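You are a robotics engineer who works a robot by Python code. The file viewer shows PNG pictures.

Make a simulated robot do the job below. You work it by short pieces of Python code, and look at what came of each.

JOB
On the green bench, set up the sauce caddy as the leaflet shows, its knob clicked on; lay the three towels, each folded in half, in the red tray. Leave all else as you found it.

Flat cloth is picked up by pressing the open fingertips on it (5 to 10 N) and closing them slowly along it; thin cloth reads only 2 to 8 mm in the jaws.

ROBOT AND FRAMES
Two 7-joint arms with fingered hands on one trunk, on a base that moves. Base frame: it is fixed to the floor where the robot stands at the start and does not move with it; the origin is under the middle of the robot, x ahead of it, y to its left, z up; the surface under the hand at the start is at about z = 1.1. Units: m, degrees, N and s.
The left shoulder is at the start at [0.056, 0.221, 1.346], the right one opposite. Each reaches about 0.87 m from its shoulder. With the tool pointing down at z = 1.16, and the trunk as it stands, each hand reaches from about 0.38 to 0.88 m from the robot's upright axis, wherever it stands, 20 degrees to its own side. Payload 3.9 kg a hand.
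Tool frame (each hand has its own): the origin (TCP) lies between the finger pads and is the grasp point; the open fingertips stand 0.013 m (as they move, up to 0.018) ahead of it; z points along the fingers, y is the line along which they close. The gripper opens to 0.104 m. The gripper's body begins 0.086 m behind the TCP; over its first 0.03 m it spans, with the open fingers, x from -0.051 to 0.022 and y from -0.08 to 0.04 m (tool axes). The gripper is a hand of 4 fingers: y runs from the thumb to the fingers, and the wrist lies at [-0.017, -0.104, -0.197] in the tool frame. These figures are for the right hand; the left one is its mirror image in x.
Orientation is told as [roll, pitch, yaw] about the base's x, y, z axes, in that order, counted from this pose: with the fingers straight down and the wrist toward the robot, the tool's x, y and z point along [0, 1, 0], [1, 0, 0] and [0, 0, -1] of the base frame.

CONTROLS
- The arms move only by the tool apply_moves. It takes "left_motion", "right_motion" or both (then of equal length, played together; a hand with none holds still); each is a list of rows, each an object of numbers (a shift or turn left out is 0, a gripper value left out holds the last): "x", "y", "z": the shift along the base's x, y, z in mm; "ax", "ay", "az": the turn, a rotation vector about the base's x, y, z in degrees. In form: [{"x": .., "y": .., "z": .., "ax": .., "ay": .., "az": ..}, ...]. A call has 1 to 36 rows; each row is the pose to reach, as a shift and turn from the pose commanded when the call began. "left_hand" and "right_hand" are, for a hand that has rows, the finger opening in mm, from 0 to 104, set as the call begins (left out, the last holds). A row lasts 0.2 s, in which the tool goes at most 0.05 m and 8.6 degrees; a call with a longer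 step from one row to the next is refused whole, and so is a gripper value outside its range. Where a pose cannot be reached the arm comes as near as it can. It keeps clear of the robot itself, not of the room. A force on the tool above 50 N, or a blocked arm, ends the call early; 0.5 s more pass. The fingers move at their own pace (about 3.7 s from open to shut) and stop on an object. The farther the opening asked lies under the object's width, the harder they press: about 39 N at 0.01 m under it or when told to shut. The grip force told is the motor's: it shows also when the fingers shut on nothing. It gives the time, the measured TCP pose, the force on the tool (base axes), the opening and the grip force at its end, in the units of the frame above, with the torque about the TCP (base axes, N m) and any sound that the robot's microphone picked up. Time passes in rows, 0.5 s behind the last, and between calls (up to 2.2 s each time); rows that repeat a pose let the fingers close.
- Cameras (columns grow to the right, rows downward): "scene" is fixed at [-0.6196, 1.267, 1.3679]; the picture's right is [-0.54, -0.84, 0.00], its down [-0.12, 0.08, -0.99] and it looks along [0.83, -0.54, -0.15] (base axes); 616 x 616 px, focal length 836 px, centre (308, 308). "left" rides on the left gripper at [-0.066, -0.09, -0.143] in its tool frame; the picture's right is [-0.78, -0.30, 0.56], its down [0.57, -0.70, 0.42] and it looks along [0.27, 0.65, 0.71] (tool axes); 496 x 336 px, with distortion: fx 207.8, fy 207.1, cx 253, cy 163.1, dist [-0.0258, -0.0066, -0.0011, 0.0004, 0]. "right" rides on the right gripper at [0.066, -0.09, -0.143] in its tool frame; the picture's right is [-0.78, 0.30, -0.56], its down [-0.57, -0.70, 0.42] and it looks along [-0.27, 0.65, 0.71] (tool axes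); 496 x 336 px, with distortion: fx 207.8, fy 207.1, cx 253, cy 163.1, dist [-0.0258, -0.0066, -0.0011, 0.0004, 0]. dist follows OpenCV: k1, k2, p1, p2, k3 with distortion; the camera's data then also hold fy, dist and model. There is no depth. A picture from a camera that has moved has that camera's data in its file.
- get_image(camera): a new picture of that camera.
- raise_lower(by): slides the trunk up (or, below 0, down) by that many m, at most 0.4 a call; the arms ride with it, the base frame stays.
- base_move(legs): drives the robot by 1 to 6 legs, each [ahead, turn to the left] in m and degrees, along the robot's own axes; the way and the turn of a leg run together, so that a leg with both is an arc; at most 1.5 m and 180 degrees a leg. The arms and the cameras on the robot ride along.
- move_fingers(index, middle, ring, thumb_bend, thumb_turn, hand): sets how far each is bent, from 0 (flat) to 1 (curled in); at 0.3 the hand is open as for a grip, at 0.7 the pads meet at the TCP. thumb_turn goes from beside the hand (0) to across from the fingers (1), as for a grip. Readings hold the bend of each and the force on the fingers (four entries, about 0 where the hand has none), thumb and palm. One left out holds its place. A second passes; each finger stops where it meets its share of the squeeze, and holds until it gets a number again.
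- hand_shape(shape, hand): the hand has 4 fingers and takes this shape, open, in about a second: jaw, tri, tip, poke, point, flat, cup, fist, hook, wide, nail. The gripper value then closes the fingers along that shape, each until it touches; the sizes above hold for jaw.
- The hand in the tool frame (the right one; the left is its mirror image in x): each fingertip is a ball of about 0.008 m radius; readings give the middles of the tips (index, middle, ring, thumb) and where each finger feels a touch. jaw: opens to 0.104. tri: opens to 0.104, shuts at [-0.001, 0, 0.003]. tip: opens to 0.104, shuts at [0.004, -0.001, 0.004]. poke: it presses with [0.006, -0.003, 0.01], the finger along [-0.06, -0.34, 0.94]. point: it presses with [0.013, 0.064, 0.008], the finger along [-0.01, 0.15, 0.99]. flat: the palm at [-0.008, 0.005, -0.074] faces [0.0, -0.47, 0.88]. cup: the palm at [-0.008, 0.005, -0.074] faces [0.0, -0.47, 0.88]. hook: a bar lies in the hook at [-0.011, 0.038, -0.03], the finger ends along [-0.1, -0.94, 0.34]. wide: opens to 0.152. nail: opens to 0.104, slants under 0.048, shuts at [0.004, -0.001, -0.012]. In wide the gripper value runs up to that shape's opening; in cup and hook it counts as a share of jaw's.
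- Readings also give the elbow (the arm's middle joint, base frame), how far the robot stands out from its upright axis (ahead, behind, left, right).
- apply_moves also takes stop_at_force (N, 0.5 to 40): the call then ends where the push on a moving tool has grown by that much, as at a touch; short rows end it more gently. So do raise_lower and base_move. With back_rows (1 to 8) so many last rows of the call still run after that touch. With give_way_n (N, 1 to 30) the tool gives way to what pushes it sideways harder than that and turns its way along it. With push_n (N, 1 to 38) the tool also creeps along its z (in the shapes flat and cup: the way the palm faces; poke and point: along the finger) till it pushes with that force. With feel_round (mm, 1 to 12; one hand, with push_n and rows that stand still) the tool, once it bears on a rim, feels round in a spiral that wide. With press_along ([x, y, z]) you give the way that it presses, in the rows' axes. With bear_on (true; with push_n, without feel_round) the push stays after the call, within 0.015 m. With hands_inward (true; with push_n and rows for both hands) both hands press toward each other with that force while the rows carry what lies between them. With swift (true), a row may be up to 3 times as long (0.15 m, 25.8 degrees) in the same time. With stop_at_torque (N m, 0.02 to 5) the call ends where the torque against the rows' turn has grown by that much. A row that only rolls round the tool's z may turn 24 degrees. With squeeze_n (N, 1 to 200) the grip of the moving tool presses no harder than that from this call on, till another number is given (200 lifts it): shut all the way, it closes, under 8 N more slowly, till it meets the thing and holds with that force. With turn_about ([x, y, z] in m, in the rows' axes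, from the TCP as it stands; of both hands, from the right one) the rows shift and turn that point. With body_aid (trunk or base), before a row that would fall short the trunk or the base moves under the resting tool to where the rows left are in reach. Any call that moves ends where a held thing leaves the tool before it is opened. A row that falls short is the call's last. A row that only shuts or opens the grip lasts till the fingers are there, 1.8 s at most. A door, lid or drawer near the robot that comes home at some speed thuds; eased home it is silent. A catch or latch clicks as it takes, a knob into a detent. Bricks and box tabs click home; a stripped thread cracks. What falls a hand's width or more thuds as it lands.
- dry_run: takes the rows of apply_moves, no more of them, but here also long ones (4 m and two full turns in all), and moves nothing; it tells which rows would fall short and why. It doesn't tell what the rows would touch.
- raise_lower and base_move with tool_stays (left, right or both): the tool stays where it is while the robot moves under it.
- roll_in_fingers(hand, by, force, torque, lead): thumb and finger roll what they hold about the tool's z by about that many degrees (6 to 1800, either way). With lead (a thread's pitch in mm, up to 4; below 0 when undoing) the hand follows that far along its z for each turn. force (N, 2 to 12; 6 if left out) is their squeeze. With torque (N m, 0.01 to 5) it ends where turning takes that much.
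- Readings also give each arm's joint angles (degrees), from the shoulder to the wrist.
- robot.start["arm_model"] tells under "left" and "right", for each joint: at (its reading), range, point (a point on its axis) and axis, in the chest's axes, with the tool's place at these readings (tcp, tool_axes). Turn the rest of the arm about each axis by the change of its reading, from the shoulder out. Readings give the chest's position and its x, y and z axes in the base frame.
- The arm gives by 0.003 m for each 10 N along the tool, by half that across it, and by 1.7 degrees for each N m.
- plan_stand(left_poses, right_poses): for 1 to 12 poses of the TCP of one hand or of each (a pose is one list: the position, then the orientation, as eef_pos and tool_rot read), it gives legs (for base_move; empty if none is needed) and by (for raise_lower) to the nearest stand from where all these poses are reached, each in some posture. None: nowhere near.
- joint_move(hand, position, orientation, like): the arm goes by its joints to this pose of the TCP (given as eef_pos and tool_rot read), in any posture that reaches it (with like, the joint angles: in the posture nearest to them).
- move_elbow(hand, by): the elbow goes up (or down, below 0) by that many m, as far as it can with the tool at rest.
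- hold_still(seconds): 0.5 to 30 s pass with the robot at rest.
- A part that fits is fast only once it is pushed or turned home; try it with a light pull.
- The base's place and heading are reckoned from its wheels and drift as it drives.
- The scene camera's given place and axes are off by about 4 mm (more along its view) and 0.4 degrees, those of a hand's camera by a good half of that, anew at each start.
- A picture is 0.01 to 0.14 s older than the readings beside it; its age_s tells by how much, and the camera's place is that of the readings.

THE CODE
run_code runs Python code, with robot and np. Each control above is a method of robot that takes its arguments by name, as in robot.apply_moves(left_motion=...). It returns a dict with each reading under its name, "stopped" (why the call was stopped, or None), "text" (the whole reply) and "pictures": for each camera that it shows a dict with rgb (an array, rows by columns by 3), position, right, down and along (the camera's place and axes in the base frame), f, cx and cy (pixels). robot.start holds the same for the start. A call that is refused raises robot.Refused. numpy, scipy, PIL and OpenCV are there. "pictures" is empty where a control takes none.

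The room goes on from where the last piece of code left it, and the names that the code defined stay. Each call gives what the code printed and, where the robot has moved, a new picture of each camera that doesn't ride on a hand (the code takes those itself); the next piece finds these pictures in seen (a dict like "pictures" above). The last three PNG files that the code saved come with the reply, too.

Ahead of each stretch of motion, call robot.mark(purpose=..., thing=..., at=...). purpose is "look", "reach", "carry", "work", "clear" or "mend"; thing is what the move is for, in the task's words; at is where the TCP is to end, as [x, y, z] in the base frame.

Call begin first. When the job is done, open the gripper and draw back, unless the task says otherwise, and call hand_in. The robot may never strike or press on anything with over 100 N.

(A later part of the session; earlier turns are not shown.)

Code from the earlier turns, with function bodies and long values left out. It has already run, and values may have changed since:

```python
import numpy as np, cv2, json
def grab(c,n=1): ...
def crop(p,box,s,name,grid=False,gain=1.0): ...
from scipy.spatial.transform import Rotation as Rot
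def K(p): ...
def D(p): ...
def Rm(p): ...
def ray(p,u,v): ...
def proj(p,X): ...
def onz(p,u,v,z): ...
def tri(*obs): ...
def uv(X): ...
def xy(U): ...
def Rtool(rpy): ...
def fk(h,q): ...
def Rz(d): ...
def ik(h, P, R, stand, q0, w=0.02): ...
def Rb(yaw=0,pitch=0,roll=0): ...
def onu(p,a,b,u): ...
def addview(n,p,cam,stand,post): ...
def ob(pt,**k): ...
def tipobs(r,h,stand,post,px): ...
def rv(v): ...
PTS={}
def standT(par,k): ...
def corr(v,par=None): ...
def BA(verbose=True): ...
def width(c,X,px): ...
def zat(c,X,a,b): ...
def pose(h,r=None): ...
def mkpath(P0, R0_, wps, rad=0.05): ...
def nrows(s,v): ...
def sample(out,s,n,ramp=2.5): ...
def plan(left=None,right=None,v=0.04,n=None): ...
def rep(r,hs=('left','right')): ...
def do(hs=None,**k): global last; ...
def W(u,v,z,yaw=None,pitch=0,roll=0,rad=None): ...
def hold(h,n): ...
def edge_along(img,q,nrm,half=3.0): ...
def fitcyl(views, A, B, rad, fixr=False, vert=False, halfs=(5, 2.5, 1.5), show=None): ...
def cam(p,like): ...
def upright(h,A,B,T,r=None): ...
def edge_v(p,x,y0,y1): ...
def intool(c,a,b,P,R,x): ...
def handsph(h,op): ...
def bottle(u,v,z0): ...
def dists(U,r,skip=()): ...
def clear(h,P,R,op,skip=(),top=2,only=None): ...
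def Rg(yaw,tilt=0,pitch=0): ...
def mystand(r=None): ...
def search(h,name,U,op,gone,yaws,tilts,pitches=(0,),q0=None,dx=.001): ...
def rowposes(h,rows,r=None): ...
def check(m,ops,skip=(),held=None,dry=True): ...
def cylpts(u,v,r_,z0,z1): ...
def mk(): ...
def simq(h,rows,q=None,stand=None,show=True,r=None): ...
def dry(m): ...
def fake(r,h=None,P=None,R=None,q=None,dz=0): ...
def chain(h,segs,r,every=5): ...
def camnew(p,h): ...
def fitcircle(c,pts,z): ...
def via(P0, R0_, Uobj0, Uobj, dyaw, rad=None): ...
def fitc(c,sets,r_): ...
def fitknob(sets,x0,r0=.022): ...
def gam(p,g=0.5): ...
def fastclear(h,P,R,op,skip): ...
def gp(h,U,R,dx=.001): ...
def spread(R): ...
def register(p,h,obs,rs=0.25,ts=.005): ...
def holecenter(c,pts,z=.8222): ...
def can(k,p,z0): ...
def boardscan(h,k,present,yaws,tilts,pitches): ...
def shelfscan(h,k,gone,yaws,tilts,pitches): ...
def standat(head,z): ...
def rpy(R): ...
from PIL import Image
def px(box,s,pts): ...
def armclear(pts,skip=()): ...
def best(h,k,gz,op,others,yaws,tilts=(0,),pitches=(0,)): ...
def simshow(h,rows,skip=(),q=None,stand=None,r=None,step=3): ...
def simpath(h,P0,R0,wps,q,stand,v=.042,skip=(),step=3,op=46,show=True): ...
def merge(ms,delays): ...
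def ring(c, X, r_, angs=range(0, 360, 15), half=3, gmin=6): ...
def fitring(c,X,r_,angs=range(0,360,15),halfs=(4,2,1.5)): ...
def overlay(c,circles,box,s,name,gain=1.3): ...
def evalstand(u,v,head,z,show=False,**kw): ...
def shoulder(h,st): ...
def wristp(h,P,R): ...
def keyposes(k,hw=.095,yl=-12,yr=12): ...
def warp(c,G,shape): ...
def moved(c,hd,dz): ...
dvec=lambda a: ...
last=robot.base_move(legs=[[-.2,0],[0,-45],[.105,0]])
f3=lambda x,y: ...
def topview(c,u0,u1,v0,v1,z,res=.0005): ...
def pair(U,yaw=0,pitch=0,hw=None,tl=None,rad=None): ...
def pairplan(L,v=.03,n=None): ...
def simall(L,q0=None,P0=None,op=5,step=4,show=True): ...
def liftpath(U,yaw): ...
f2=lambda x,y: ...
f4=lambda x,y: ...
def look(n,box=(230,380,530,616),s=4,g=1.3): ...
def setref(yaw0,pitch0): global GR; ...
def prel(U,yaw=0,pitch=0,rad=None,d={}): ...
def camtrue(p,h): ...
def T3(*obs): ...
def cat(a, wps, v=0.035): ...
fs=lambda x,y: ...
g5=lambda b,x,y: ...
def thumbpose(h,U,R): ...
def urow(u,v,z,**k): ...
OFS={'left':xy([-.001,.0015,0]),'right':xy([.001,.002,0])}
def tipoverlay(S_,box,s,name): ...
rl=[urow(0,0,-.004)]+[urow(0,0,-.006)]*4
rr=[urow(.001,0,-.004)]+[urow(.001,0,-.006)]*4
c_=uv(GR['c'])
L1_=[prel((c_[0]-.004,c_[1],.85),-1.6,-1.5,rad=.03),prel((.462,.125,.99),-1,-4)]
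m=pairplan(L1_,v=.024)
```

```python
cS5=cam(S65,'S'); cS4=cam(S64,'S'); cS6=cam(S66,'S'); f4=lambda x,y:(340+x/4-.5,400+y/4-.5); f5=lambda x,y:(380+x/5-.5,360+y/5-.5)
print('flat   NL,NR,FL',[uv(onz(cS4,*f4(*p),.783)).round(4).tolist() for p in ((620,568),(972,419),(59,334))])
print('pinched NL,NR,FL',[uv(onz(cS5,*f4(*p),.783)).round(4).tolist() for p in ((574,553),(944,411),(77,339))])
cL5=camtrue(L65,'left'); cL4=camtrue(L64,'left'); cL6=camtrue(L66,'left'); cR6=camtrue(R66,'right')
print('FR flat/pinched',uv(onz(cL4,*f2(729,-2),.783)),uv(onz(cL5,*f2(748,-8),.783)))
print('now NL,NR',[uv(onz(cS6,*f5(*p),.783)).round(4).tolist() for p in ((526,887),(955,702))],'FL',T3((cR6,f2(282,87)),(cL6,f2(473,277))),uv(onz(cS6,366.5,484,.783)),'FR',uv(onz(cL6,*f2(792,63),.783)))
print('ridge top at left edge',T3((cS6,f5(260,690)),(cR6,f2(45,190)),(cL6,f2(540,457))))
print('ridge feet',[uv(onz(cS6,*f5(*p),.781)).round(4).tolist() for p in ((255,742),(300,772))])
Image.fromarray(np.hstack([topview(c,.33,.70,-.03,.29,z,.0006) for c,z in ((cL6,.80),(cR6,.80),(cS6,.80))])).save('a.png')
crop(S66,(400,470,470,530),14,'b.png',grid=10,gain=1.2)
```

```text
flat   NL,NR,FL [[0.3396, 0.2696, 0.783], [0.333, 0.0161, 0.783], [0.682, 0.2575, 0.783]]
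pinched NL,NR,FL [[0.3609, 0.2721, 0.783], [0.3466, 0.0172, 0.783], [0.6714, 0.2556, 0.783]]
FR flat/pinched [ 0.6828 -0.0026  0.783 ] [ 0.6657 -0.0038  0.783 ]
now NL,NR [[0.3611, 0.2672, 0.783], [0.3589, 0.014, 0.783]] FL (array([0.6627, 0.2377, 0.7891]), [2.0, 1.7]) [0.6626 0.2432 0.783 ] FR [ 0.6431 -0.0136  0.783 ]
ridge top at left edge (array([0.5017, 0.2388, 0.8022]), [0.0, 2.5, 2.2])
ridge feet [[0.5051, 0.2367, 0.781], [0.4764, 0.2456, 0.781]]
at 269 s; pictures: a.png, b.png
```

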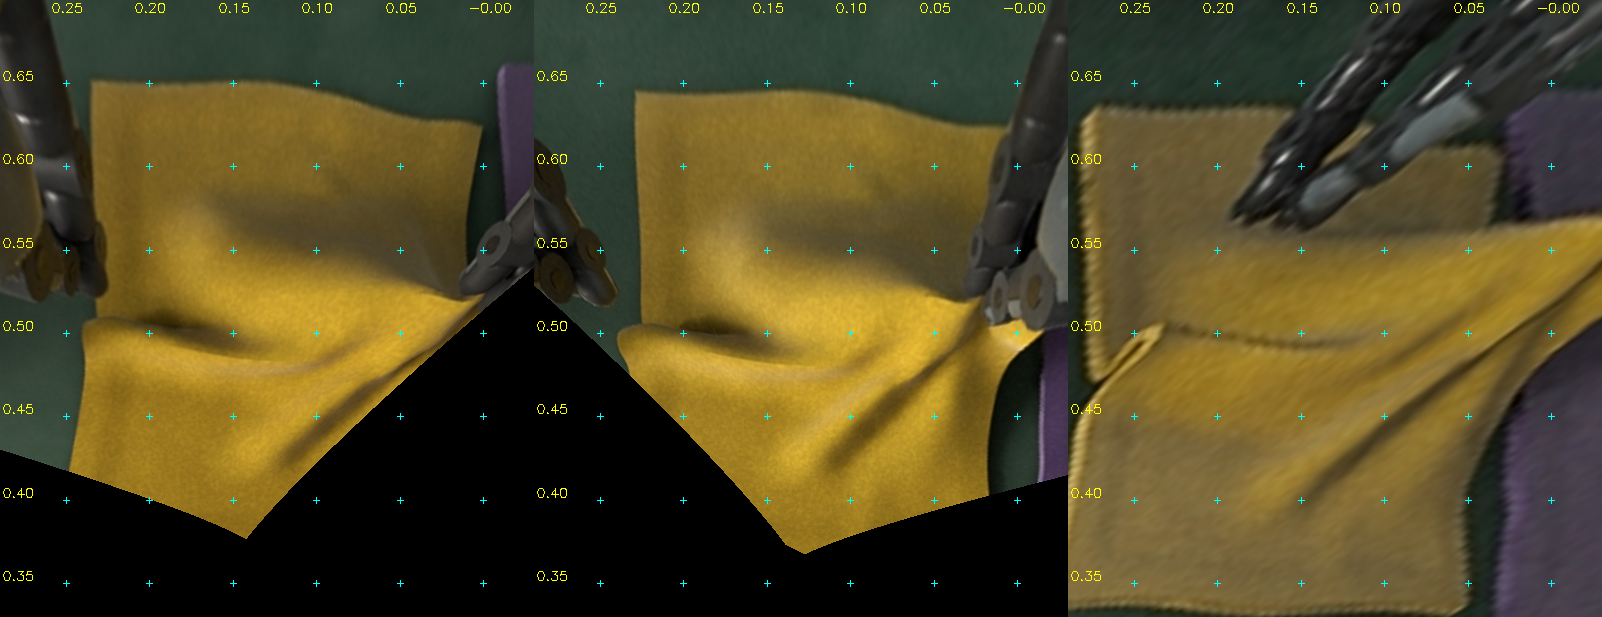

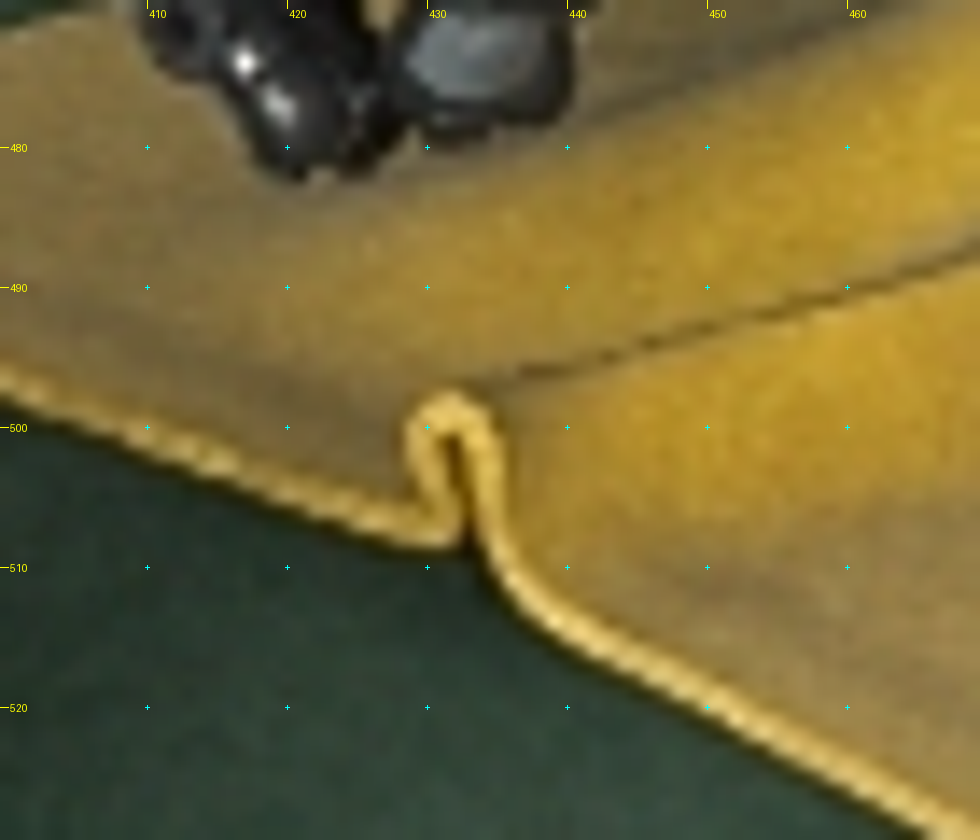

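```python
Rl_=Rg(-3,-3,0); Pl_=xy([.4975,.213,.7995])-OFS['left']
P,R=pose('left')
m=plan(left=[(Pl_+[0,0,.028],Rl_,.008),(Pl_,Rl_)],n=8); check(m,{'left':28})
robot.mark(purpose='mend',thing='yellow towel',at=Pl_.tolist())
do(**m,left_hand=28)
S67=grab('scene'); L67=grab('left'); R67=grab('right')
crop(S67,(390,460,480,530),10,'a.png',gain=1.3); crop(L67,(190,140,370,300),5,'b.png',gain=1.3); crop(R67,(0,0,180,150),5,'c.png',gain=1.3)
```

```text
left 8 rows; clearance [(5, 17.6, 'bench', 'ring'), (6, 12.2, 'bench', 'ring'), (7, 10.4, 'bench', 'ring')]
hand-hand min 0.018
every row is in reach
t 270.5 stopped: None
left joints allow a turn about the tool's z of: [280.0, -50.0]
left uv [0.499  0.2114 0.7993] rot [-2.7, 0.0, 4.5] F [0.0, -0.3, -0.1] T [0.02, 0.0, 0.03] gap 0.0273 grip 0.1 ff [0.0, 0.0, 0.0, 0.0, 0.0, 0.1]
   q [53.4, 51.5, -89.4, 106.1, 17.6, -57.9, 97.6] elbow [0.26 0.54 1.13] tips [[-0.0089, 0.0218, 0.0035], [0.0112, 0.0226, 0.0046], [0.0311, 0.0222, 0.0004], [0.0003, -0.0234, 0.0035]]
chest [-0.0838, 0.1554, 1.2214]
at 270 s; pictures: scene, a.png, b.png, c.png
```

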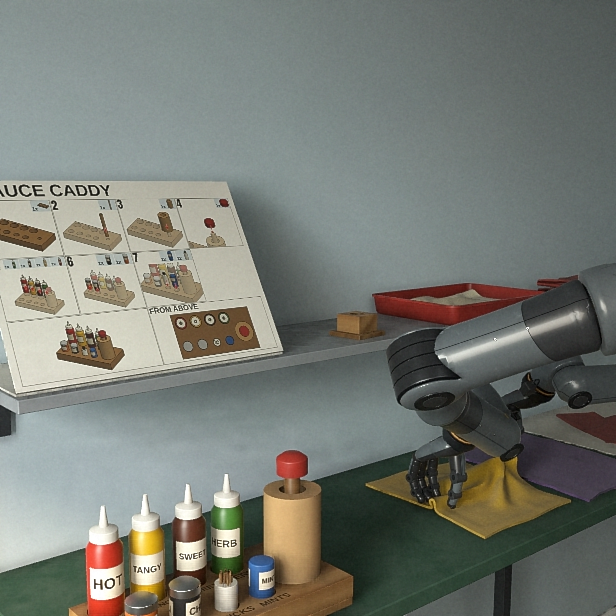

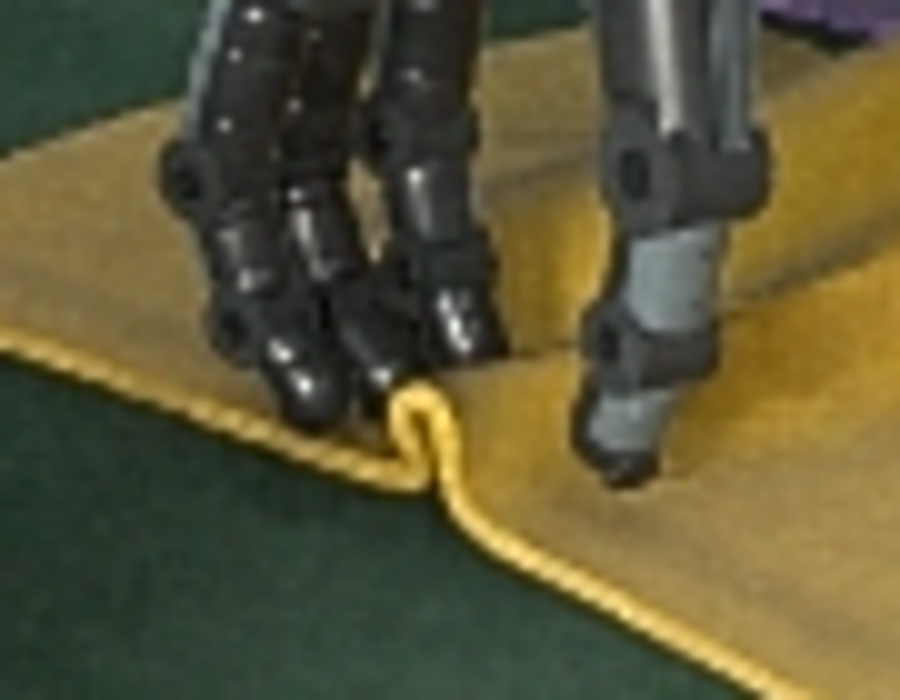

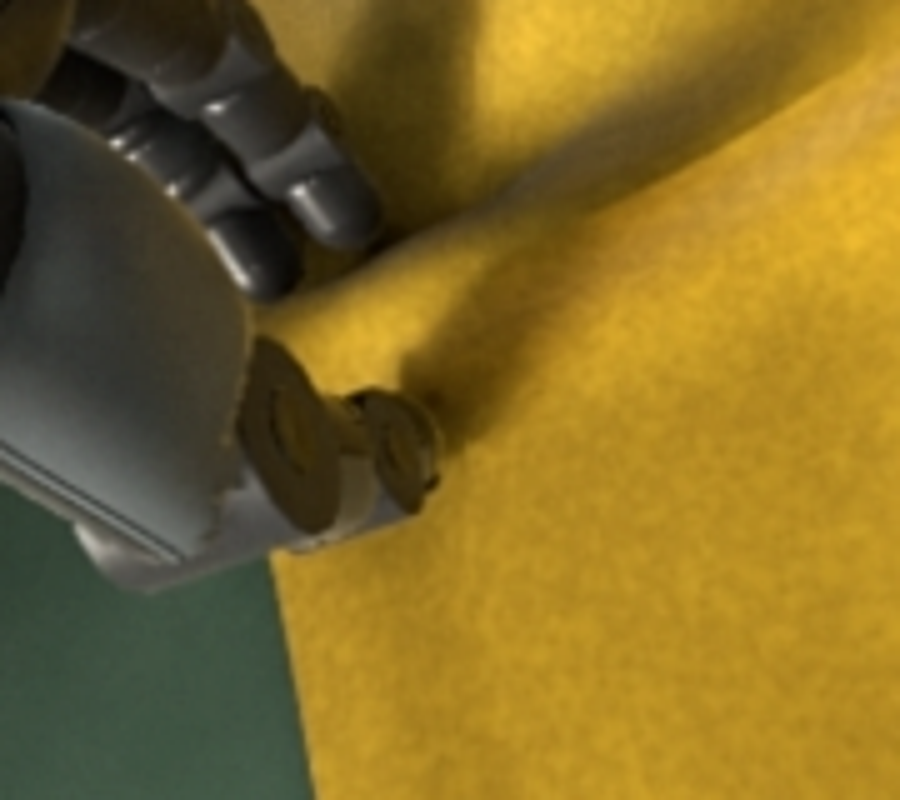

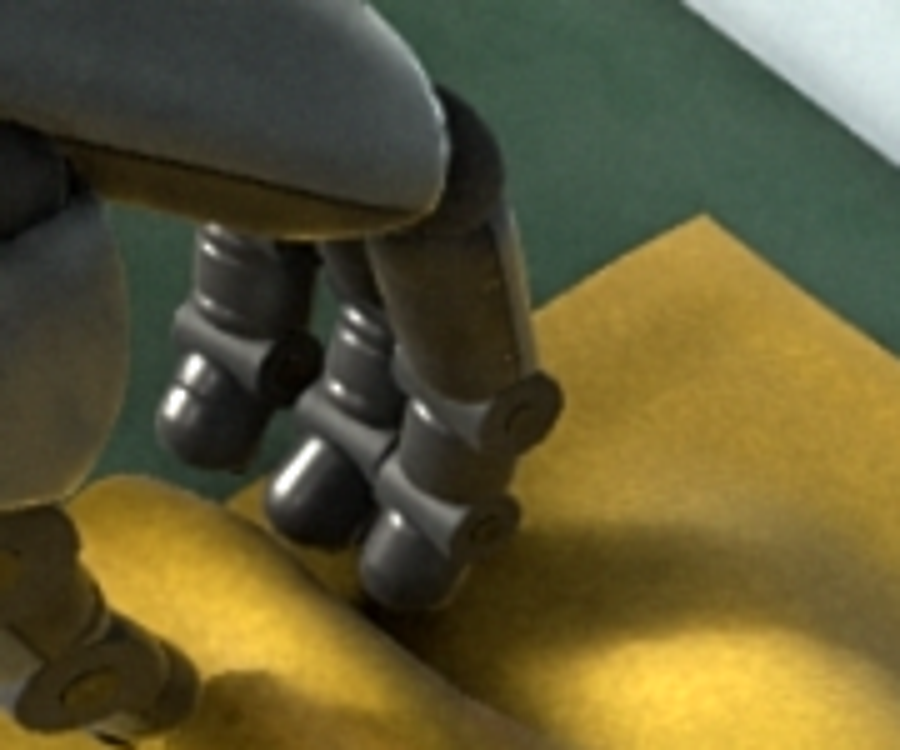

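```python
robot.mark(purpose='mend',thing='yellow towel',at=(pose('left')[0]-[0,0,.003]).tolist())
do(left_motion=[urow(0,0,-.003)]*5,left_hand=0,squeeze_n=15)
S68=grab('scene'); R68=grab('right')
crop(S68,(390,460,480,530),10,'a.png',gain=1.3); crop(R68,(0,0,180,150),5,'c.png',gain=1.3)
```

```text
t 271.9 stopped: None
left joints allow a turn about the tool's z of: [280.0, -50.0]
left uv [0.4999 0.2117 0.7974] rot [-2.7, -0.1, 4.5] F [1.0, -0.1, 1.6] T [0.0, -0.12, 0.03] gap 0.0038 grip 0.0 ff [0.0, 0.1, 0.1, 0.1, 0.0, 0.1]
   q [53.2, 51.3, -89.4, 105.6, 17.2, -57.7, 97.6] elbow [0.26 0.54 1.12] tips [[-0.0075, 0.0101, 0.0048], [0.0112, 0.01, 0.0051], [0.0294, 0.0007, 0.0001], [0.0012, -0.0152, 0.0028]]
chest [-0.0838, 0.1554, 1.2214]
at 272 s; pictures: scene, a.png, c.png
```

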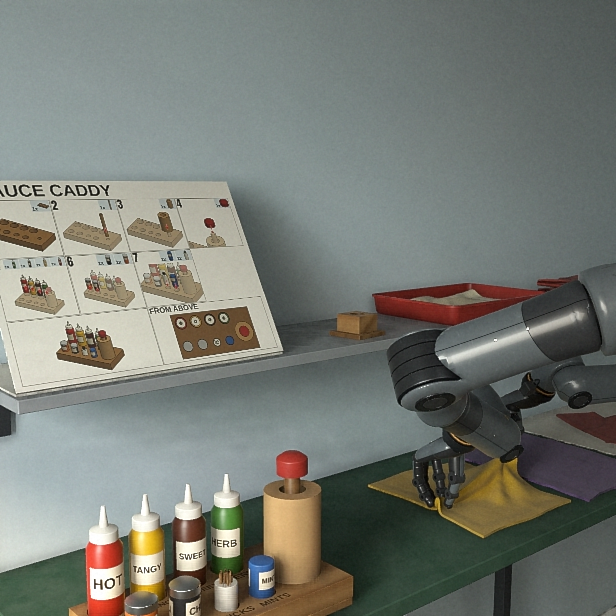

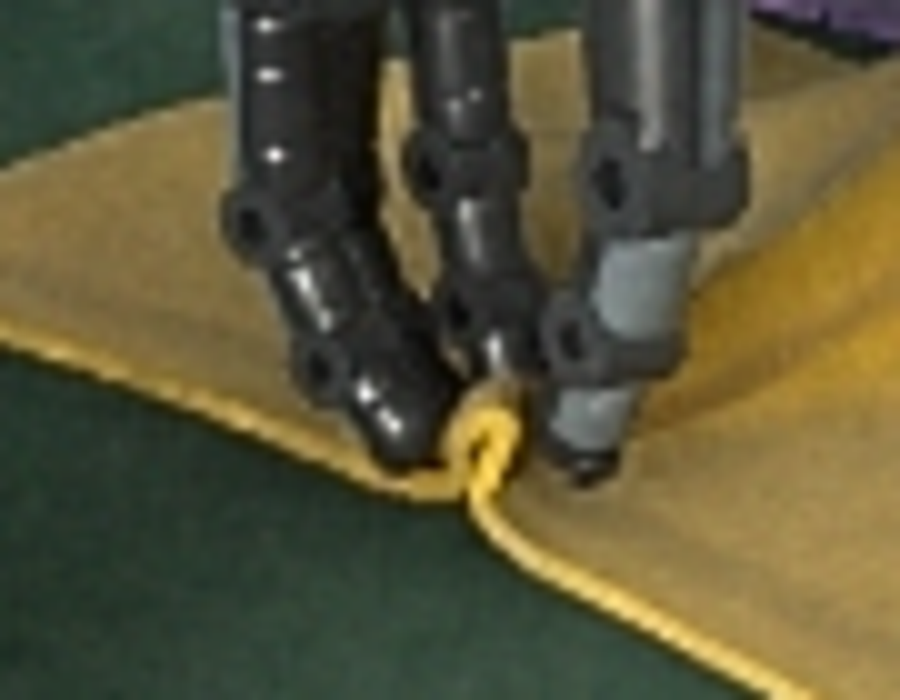

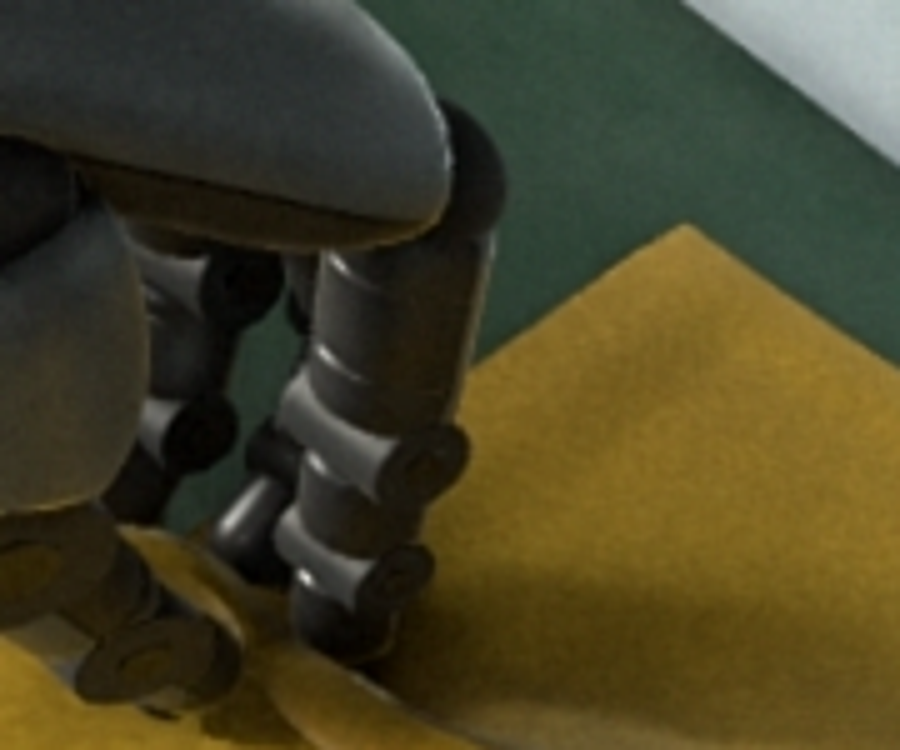

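```python
r=robot.get_image(camera='scene'); print([l for l in r['text'].split('\n') if l.startswith('left') or l.startswith('t:')][:14])
S68=grab('scene'); R68=grab('right')
crop(S68,(390,460,480,530),10,'a.png',gain=1.3); crop(R68,(0,0,180,150),5,'c.png',gain=1.3)
```

```text
[]
at 272 s; pictures: a.png, c.png
```

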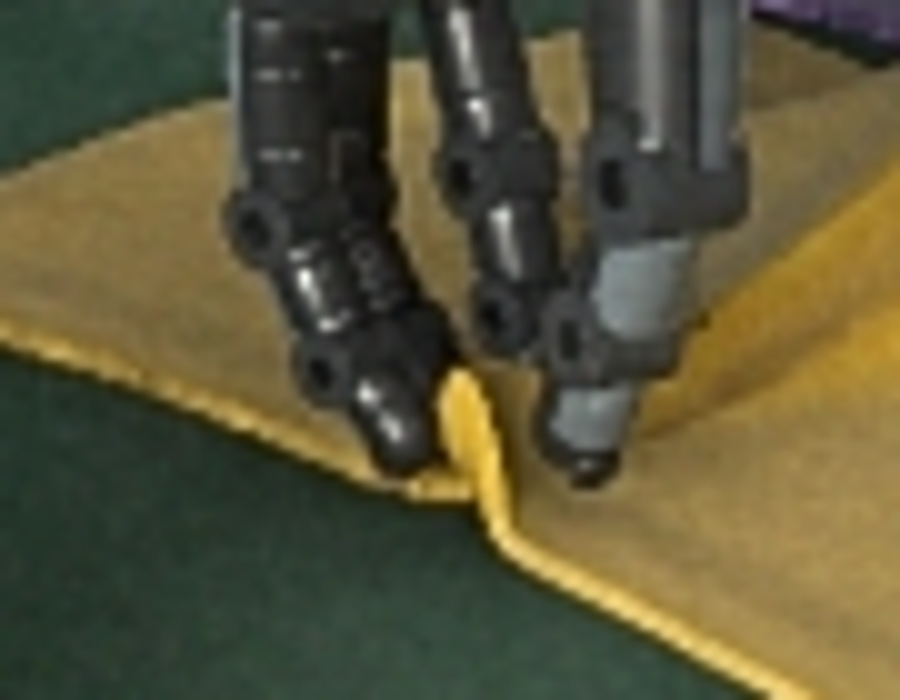

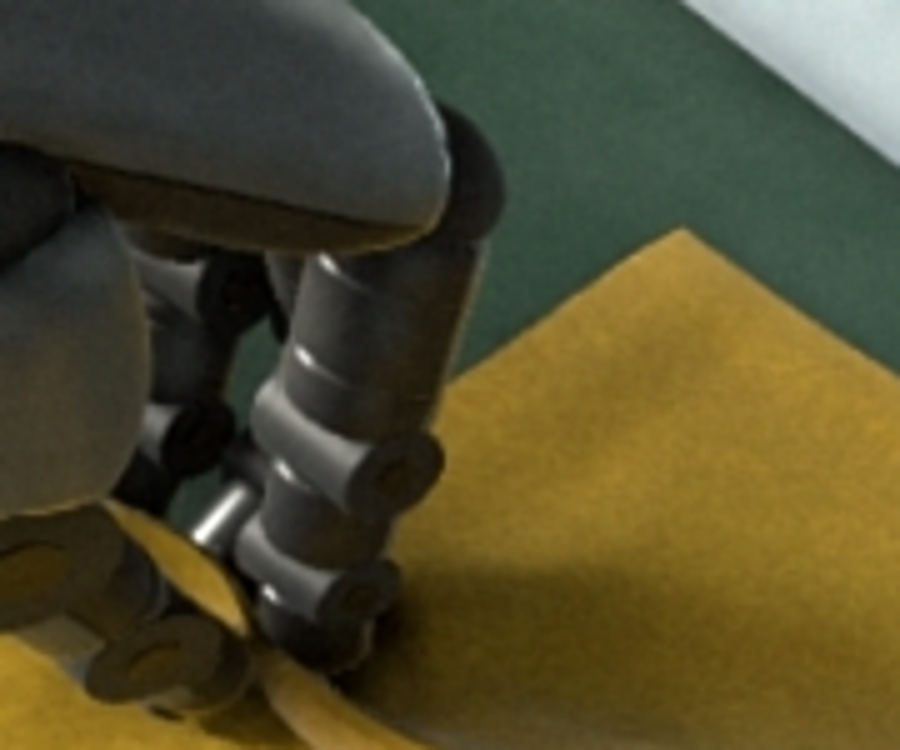

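```python
PL,RL=pose('left'); PR,RR=pose('right')
Pl1=xy([uv(PR)[0]+.005,uv(PR)[1]+.193,PR[2]-.006]); Rl1=Rg(-1.6,-2.5,-1)
sv_last=last; last=fake(last,'left',Pl1,Rl1,last['left_joint angles']); setref(-1.6,-1.1); last=sv_last
tgt=prel((.462,.125,.99),-1,-4)
mL=plan(left=[(Pl1,Rl1,.02),tgt['left']],n=13)
# right follows the left's height once the left has caught up
zl=np.array([PL[2]+a['z']/1000 for a in mL['left_motion']]); fr=np.clip((zl-Pl1[2])/(tgt['left'][0][2]-Pl1[2]),0,1)
dP=(tgt['right'][0]-PR)*1000; dR=np.degrees(Rot.from_matrix(tgt['right'][1]@RR.T).as_rotvec())
m=dict(mL,right_motion=[dict(zip(['x','y','z','ax','ay','az'],[round(float(x),2) for x in np.r_[dP,dR]*f_])) for f_ in fr])
check(m,{'left':8,'right':8}); print([uv(a[0]-b[0]).round(3).tolist() for a,b in zip(rowposes('left',m['left_motion']),rowposes('right',m['right_motion']))])
robot.mark(purpose='carry',thing='yellow towel',at=tgt['right'][0].tolist())
do(**m)
look(69,box=(380,360,600,560),s=5,g=1.3)
```

```text
ref [0.5043 0.1272 0.8423] span [ 0.003   0.1925 -0.006 ]
left 13 rows; clearance [(0, 12.1, 'bench', 'ring'), (1, 22.9, 'bench', 'ring')]
right 13 rows; clearance []
hand-hand min 0.021
every row is in reach
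[[-0.001, 0.184, -0.044], [0.0, 0.186, -0.034], [0.003, 0.19, -0.016], [0.004, 0.193, -0.006], [0.005, 0.193, -0.006], [0.004, 0.193, -0.006], [0.004, 0.193, -0.006], [0.004, 0.193, -0.006], [0.004, 0.193, -0.006], [0.004, 0.193, -0.006], [0.003, 0.193, -0.006], [0.003, 0.193, -0.006], [0.003, 0.193, -0.006]]
t 275.5 stopped: None
left joints allow a turn about the tool's z of: [250.0, -60.0]
right joints allow a turn about the tool's z of: [40.0, -240.0]
left uv [0.462  0.219  0.9865] rot [-2.7, -3.6, 6.3] F [-0.2, -3.1, -0.4] T [0.0, -0.08, 0.04] gap 0.0 grip 14.8 ff [0.0, 0.1, 0.0, 0.1, 0.0, 0.1]
   q [65.7, 68.4, -79.9, 134.9, 33.5, -75.0, 96.5] elbow [0.25 0.58 1.22] tips [[-0.0071, 0.0051, 0.0046], [0.0111, 0.0044, 0.0036], [0.0294, 0.0007, 0.0001], [-0.0003, -0.0127, 0.0031]]
right uv [0.4604 0.0269 0.994 ] rot [1.3, -3.9, 6.7] F [-0.1, 3.5, -0.3] T [-0.03, 0.03, -0.05] gap 0.0 grip 38.8 ff [0.1, 0.1, 0.0, 0.0, 0.1, 0.0]
   q [36.0, 50.2, -47.0, 129.7, 25.8, -85.6, 65.9] elbow [ 0.15 -0.27  1.08] tips [[0.0064, 0.0007, 0.0034], [-0.0112, 0.0038, 0.0012], [-0.029, 0.0012, 0.0], [-0.0016, -0.0104, 0.0013]]
chest [-0.0838, 0.1555, 1.2214]
at 276 s; pictures: scene, a.png, b.png, c.png
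```

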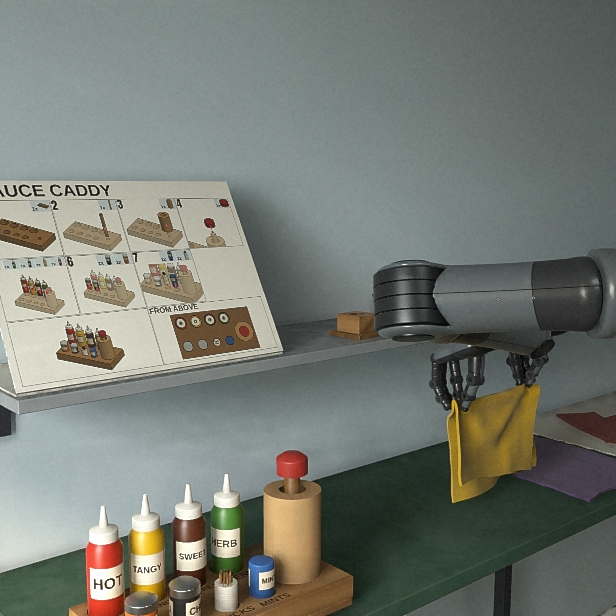

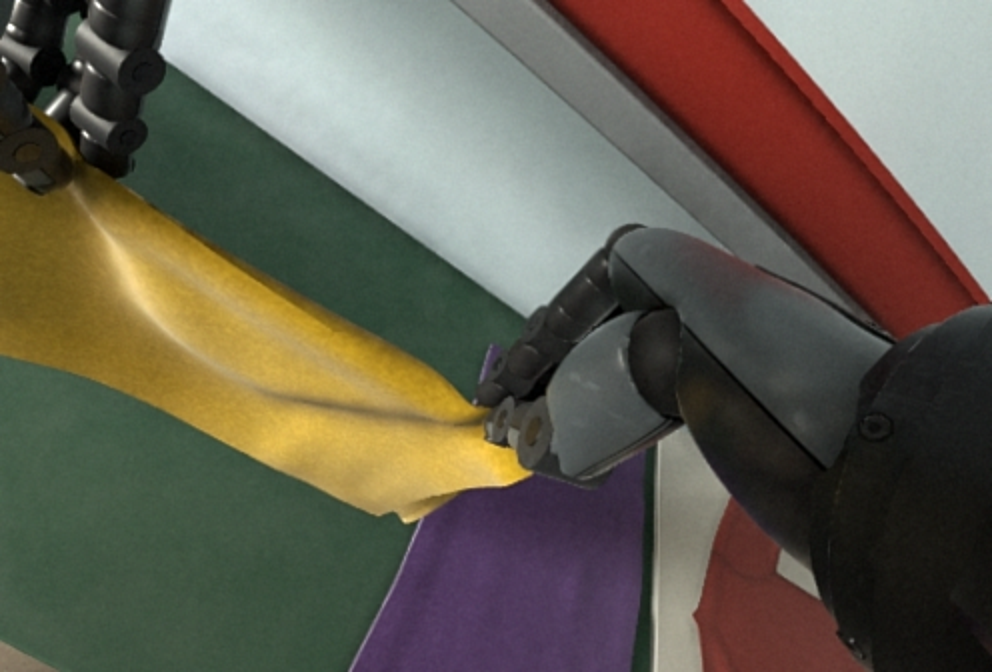

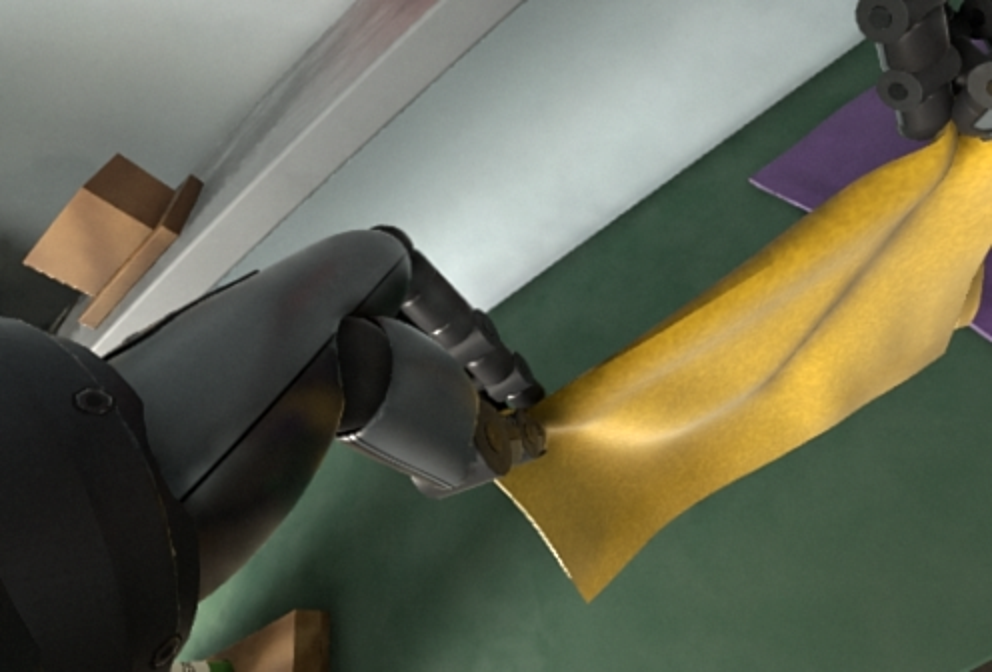

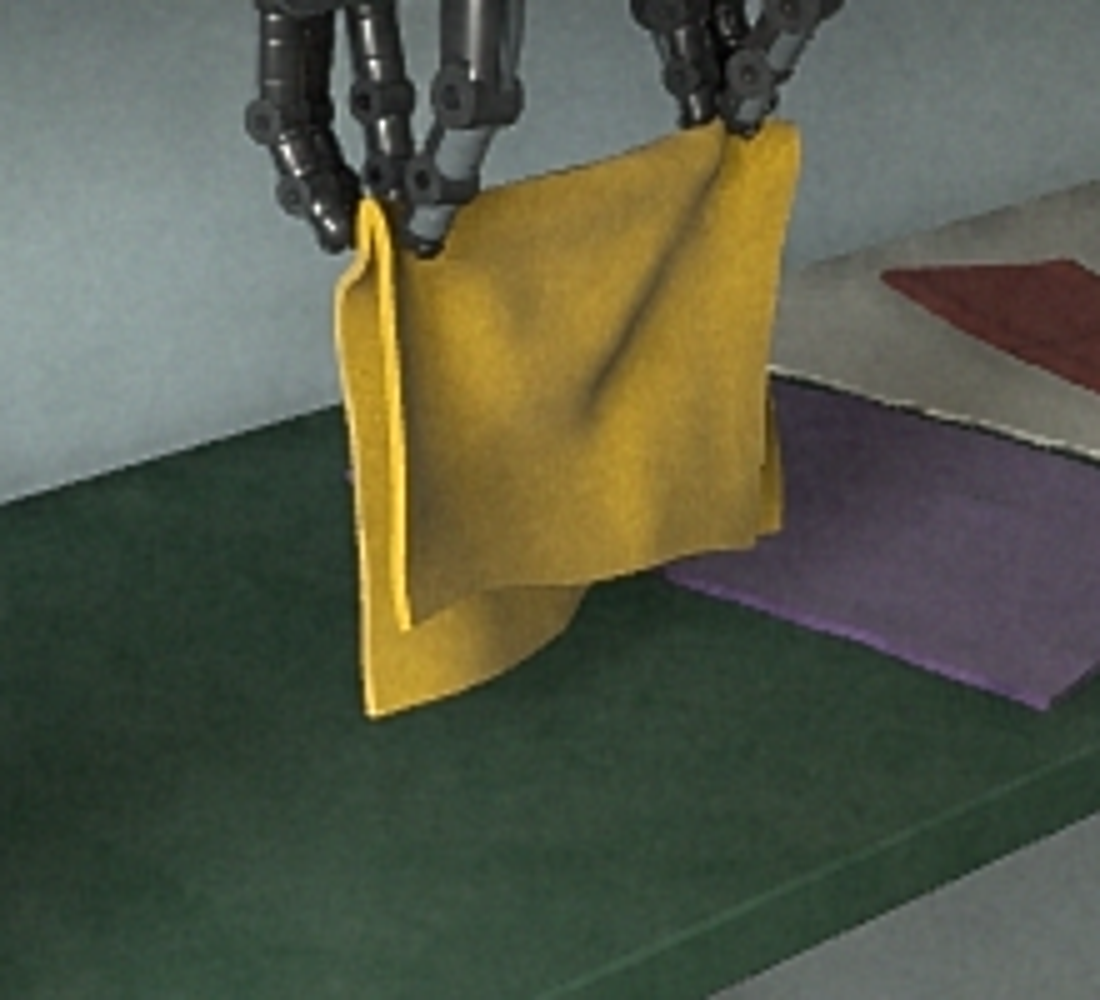

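```python
cR=camtrue(R69,'right'); cL=camtrue(L69,'left'); cS=cam(S69,'S'); fs=lambda x,y:(380+x/5-.5,360+y/5-.5)
print('NL',T3((cS,fs(407,630)),(cL,f2(590,602))))
print('NR',T3((cS,fs(757,545)),(cL,f2(946,352)),(cR,f2(380,517))))
print('FR',T3((cS,fs(781,528)),(cL,f2(972,325)),(cR,f2(405,522))))
o,d=ray(cS,*fs(372,717)); o=uv(o); d=uv(d); print('FL',[ (o+d*(v-o[1])/d[1]).round(3).tolist() for v in (.27,.255,.24)])
setref(-1,-4)
dl={'left':[0,-.0018,0],'right':[0,.0018,0]}
L2_=[prel((.456,.11,1.15),0,-12,rad=.08,d=dl),prel((.472,.02,1.352),0,-30,rad=.06,d=dl),prel((.558,-.013,1.352),0,-33,d=dl)]
m=pairplan(L2_,v=.032); check(m,{'left':8,'right':8}); q1=simall(L2_,step=3)
```

```text
NL (array([0.4109, 0.2692, 0.8577]), [0.7, 1.0])
NR (array([0.4435, 0.0187, 0.8218]), [0.0, 0.2, 0.1])
FR (array([ 0.4473, -0.0008,  0.8236]), [0.6, 1.0, 0.9])
FL [[0.425, 0.27, 0.823], [0.437, 0.255, 0.816], [0.449, 0.24, 0.808]]
ref [0.4612 0.1247 0.9903] span [-0.0004  0.1916 -0.0075]
left 17 rows; clearance []
right 17 rows; clearance [(2, 18.9, 'trayF', 'middle'), (3, 19.5, 'trayF', 'middle')]
hand-hand min 0.018
every row is in reach
left
    (0, [66, 69, -79, 136, 34, -76, 96], 0.0, [0.25, 0.58, 1.22], (156, 'shelf'), (33.3, 'shelf', 'middle'), [0.462, 0.218, 0.995])
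    (3, [72, 69, -66, 140, 45, -86, 94], 0.0, [0.25, 0.58, 1.25], (212, 'trayF'), (45.2, 'shelf', 'middle'), [0.458, 0.205, 1.107])
    (6, [80, 57, -53, 134, 48, -101, 89], 0.0, [0.29, 0.52, 1.26], (232, 'shelf'), (97.8, 'trayF', 'index'), [0.463, 0.165, 1.229])
    (9, [89, 41, -48, 118, 37, -108, 78], 0.0, [0.33, 0.44, 1.28], (217, 'shelf'), (191.6, 'trayF', 'thumb'), [0.489, 0.11, 1.34])
    (12, [95, 39, -57, 103, 35, -95, 78], 0.0, [0.33, 0.42, 1.3], (234, 'shelf'), (171.2, 'wall', 'middle'), [0.559, 0.079, 1.348])
    (12, [95, 39, -57, 103, 35, -95, 78], 0.0, [0.33, 0.42, 1.3], (234, 'shelf'), (171.2, 'wall', 'middle'), [0.559, 0.079, 1.348])
   rows 13 worst arm ((156, 'shelf'), 0) hand ((27.5, 'shelf', 'middle'), 1) max err 0.0 j6 -109 j4 140
right
    (0, [36, 50, -46, 130, 26, -87, 65], 0.0, [0.15, -0.27, 1.08], (140, 'trayF'), (31.1, 'trayF', 'middle'), [0.46, 0.026, 1.003])
    (3, [40, 46, -31, 135, 31, -99, 58], 0.0, [0.17, -0.25, 1.09], (203, 'trayF'), (26.2, 'trayF', 'middle'), [0.458, 0.016, 1.114])
    (6, [48, 46, -17, 135, 38, -104, 51], 0.0, [0.2, -0.25, 1.12], (225, 'shelf2'), (103.3, 'trayF', 'ring'), [0.462, -0.023, 1.237])
    (9, [56, 50, -7, 126, 42, -99, 41], 0.0, [0.21, -0.26, 1.17], (220, 'shelf2'), (200.1, 'trayF', 'thumb'), [0.487, -0.079, 1.348])
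    (12, [58, 51, -10, 113, 40, -86, 36], 0.0, [0.21, -0.26, 1.18], (219, 'shelf2'), (173.8, 'wall', 'middle'), [0.557, -0.109, 1.356])
    (12, [58, 51, -10, 113, 40, -86, 36], 0.0, [0.21, -0.26, 1.18], (219, 'shelf2'), (173.8, 'wall', 'middle'), [0.557, -0.109, 1.356])
   rows 13 worst arm ((140, 'trayF'), 0) hand ((18.9, 'trayF', 'middle'), 2) max err 0.0 j6 -104 j4 136
at 278 s; pictures: scene
```

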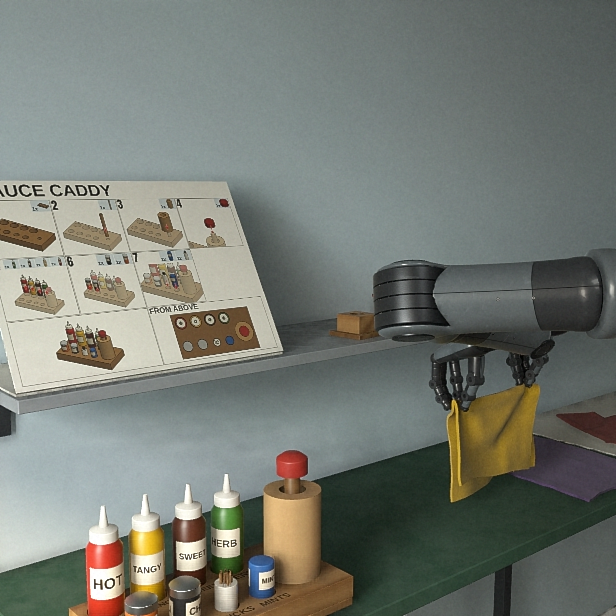

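```python
robot.mark(purpose='carry',thing='yellow towel',at=L2_[-1]['right'][0].tolist())
do(**m)
look(70,box=(360,150,580,340),s=5)
```

```text
t 282.2 stopped: None
left joints allow a turn about the tool's z of: [150.0, -50.0]
right joints allow a turn about the tool's z of: [30.0, -200.0]
left uv [0.5595 0.0801 1.347 ] rot [-2.7, -32.5, 7.5] F [-0.4, -1.3, -0.7] T [0.0, -0.09, 0.05] gap 0.0 grip 15.0 ff [0.0, 0.1, 0.1, 0.0, 0.0, 0.2]
   q [104.6, 45.7, -69.1, 104.8, 43.9, -88.2, 85.8] elbow [0.31 0.44 1.35] tips [[-0.0071, 0.0051, 0.0046], [0.0105, 0.0065, 0.004], [0.0294, 0.0007, 0.0001], [-0.0002, -0.0125, 0.0033]]
right uv [ 0.557  -0.1086  1.3556] rot [1.4, -33.0, 7.3] F [-0.4, 1.4, -0.3] T [-0.02, 0.0, -0.04] gap 0.0 grip 39.8 ff [0.0, 0.1, 0.0, 0.0, 0.0, 0.0]
   q [58.2, 58.6, -14.5, 114.1, 44.2, -81.3, 40.9] elbow [ 0.19 -0.28  1.2 ] tips [[0.0064, 0.0007, 0.0034], [-0.0101, 0.0057, 0.001], [-0.029, 0.0012, 0.0], [-0.0027, -0.0094, 0.0013]]
chest [-0.0839, 0.1554, 1.221]
at 282 s; pictures: scene, a.png, b.png, c.png
```

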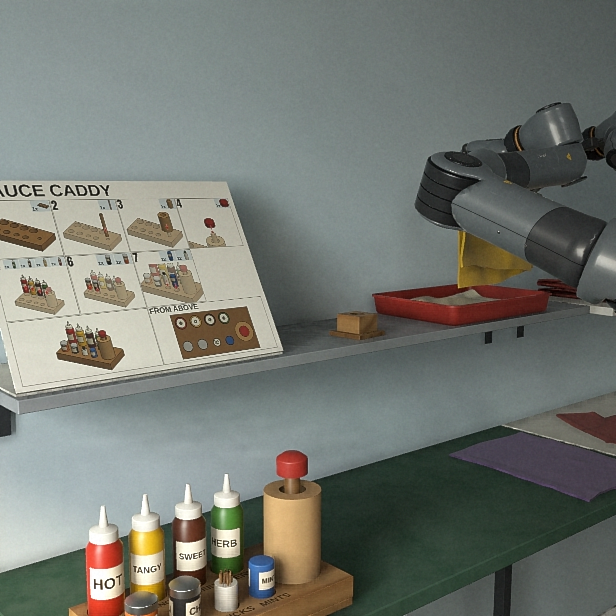

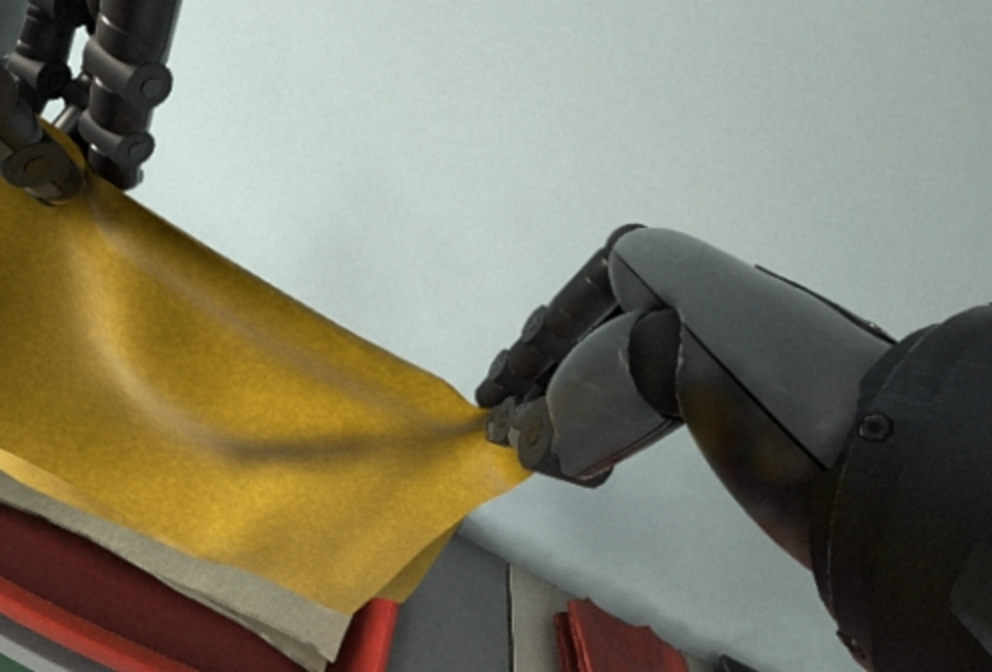

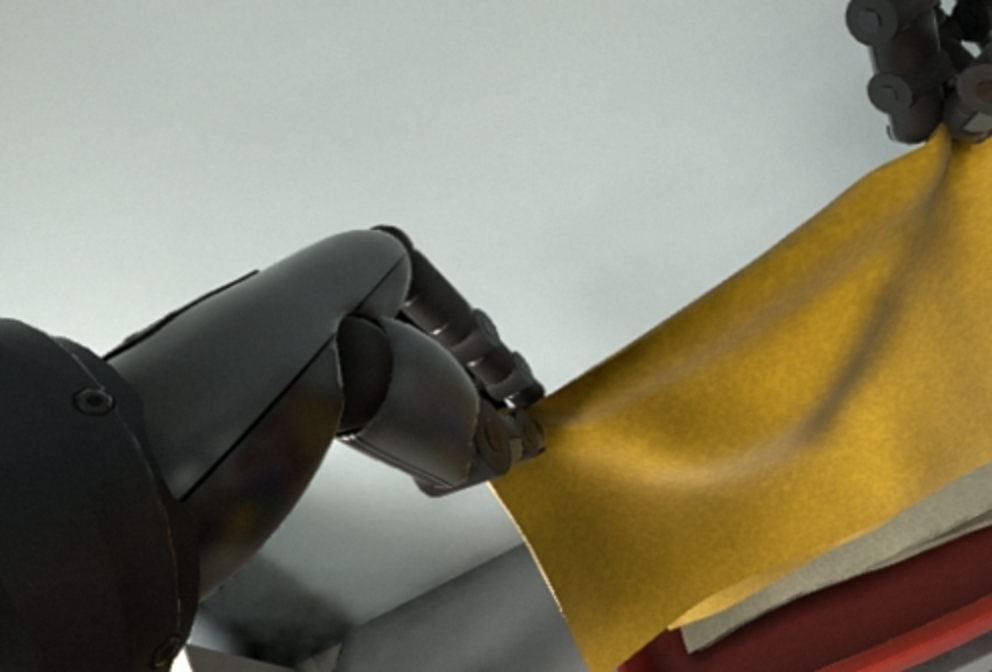

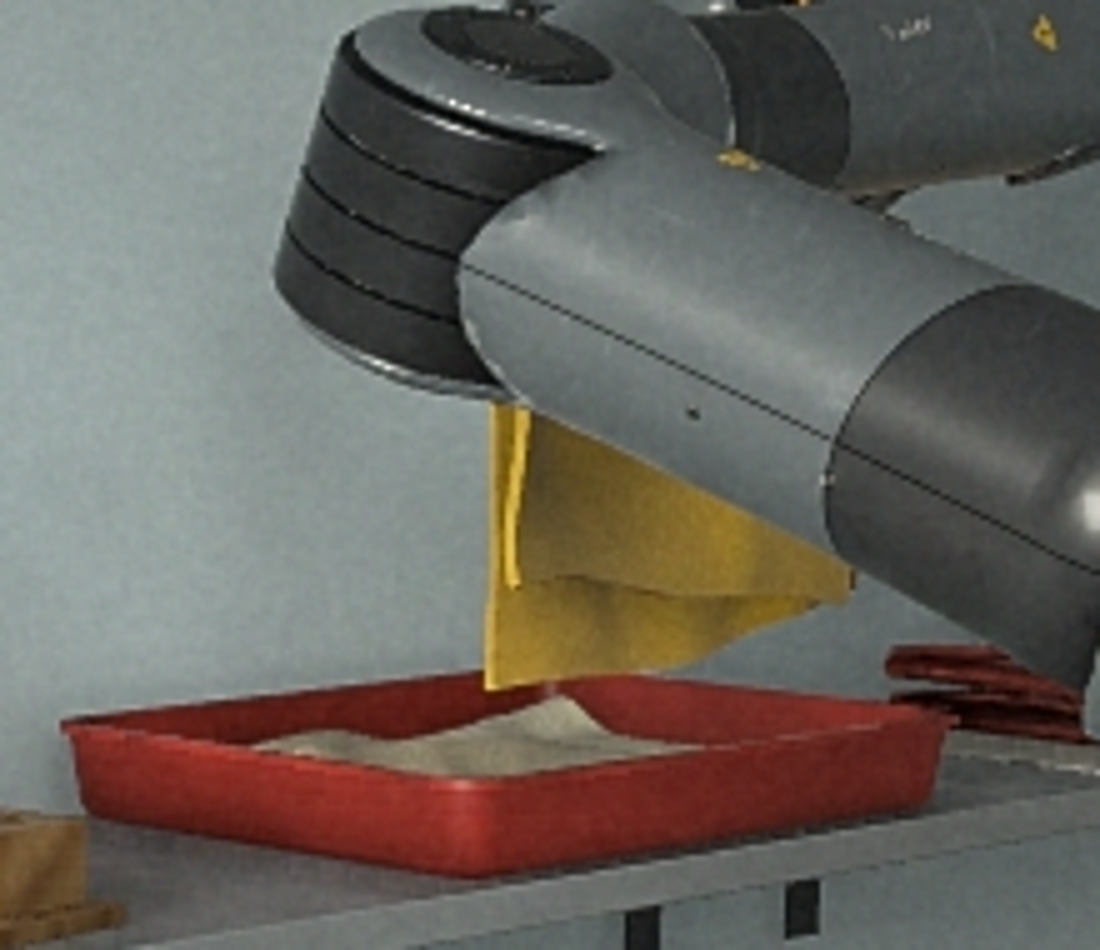

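```python
cR=camtrue(R70,'right'); cL=camtrue(L70,'left'); cS=cam(S70,'S'); fs=lambda x,y:(360+x/5-.5,150+y/5-.5)
print('NL',T3((cS,fs(515,587)),(cL,f2(597,680))))
print('NR',T3((cS,fs(843,602)),(cR,f2(347,614))))
print('FR',T3((cS,fs(853,590)),(cR,f2(402,603))))
o,d=ray(cS,*fs(487,691)); o=uv(o); d=uv(d); print('FL',[ (o+d*(v-o[1])/d[1]).round(3).tolist() for v in (.13,.115,.10)])
for p in ((670,628),(720,612),(790,572)):
    o,d=ray(cL,*f2(*p)); o=uv(o); d=uv(d); print('far edge by L',[(o+d*(z-o[2])/d[2]).round(3).tolist() for z in (1.165,1.17)])
for p in ((0,470),(85,497)):
    o,d=ray(cR,*f2(*p)); o=uv(o); d=uv(d); print('far edge by R',[(o+d*(z-o[2])/d[2]).round(3).tolist() for z in (1.17,1.18)])
print('white hump top',[ (uv(ray(cS,*fs(310,730))[0])+uv(ray(cS,*fs(310,730))[1])*t).round(3).tolist() for t in (1.66,1.68,1.70)])
```

```text
NL (array([0.5339, 0.1307, 1.2099]), [0.2, 0.5])
NR (array([ 0.5624, -0.1188,  1.1851]), [0.0, 0.0])
FR (array([ 0.5807, -0.1512,  1.1869]), [0.4, 0.7])
FL [[0.546, 0.13, 1.17], [0.558, 0.115, 1.167], [0.57, 0.1, 1.165]]
far edge by L [[0.573, 0.101, 1.165], [0.569, 0.099, 1.17]]
far edge by L [[0.57, 0.07, 1.165], [0.567, 0.069, 1.17]]
far edge by L [[0.574, 0.025, 1.165], [0.571, 0.025, 1.17]]
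far edge by R [[0.561, 0.073, 1.17], [0.555, 0.068, 1.18]]
far edge by R [[0.57, 0.034, 1.17], [0.563, 0.031, 1.18]]
white hump top [[0.648, 0.112, 1.143], [0.661, 0.098, 1.14], [0.674, 0.083, 1.138]]
at 282 s; pictures: none, as the robot has not moved
```

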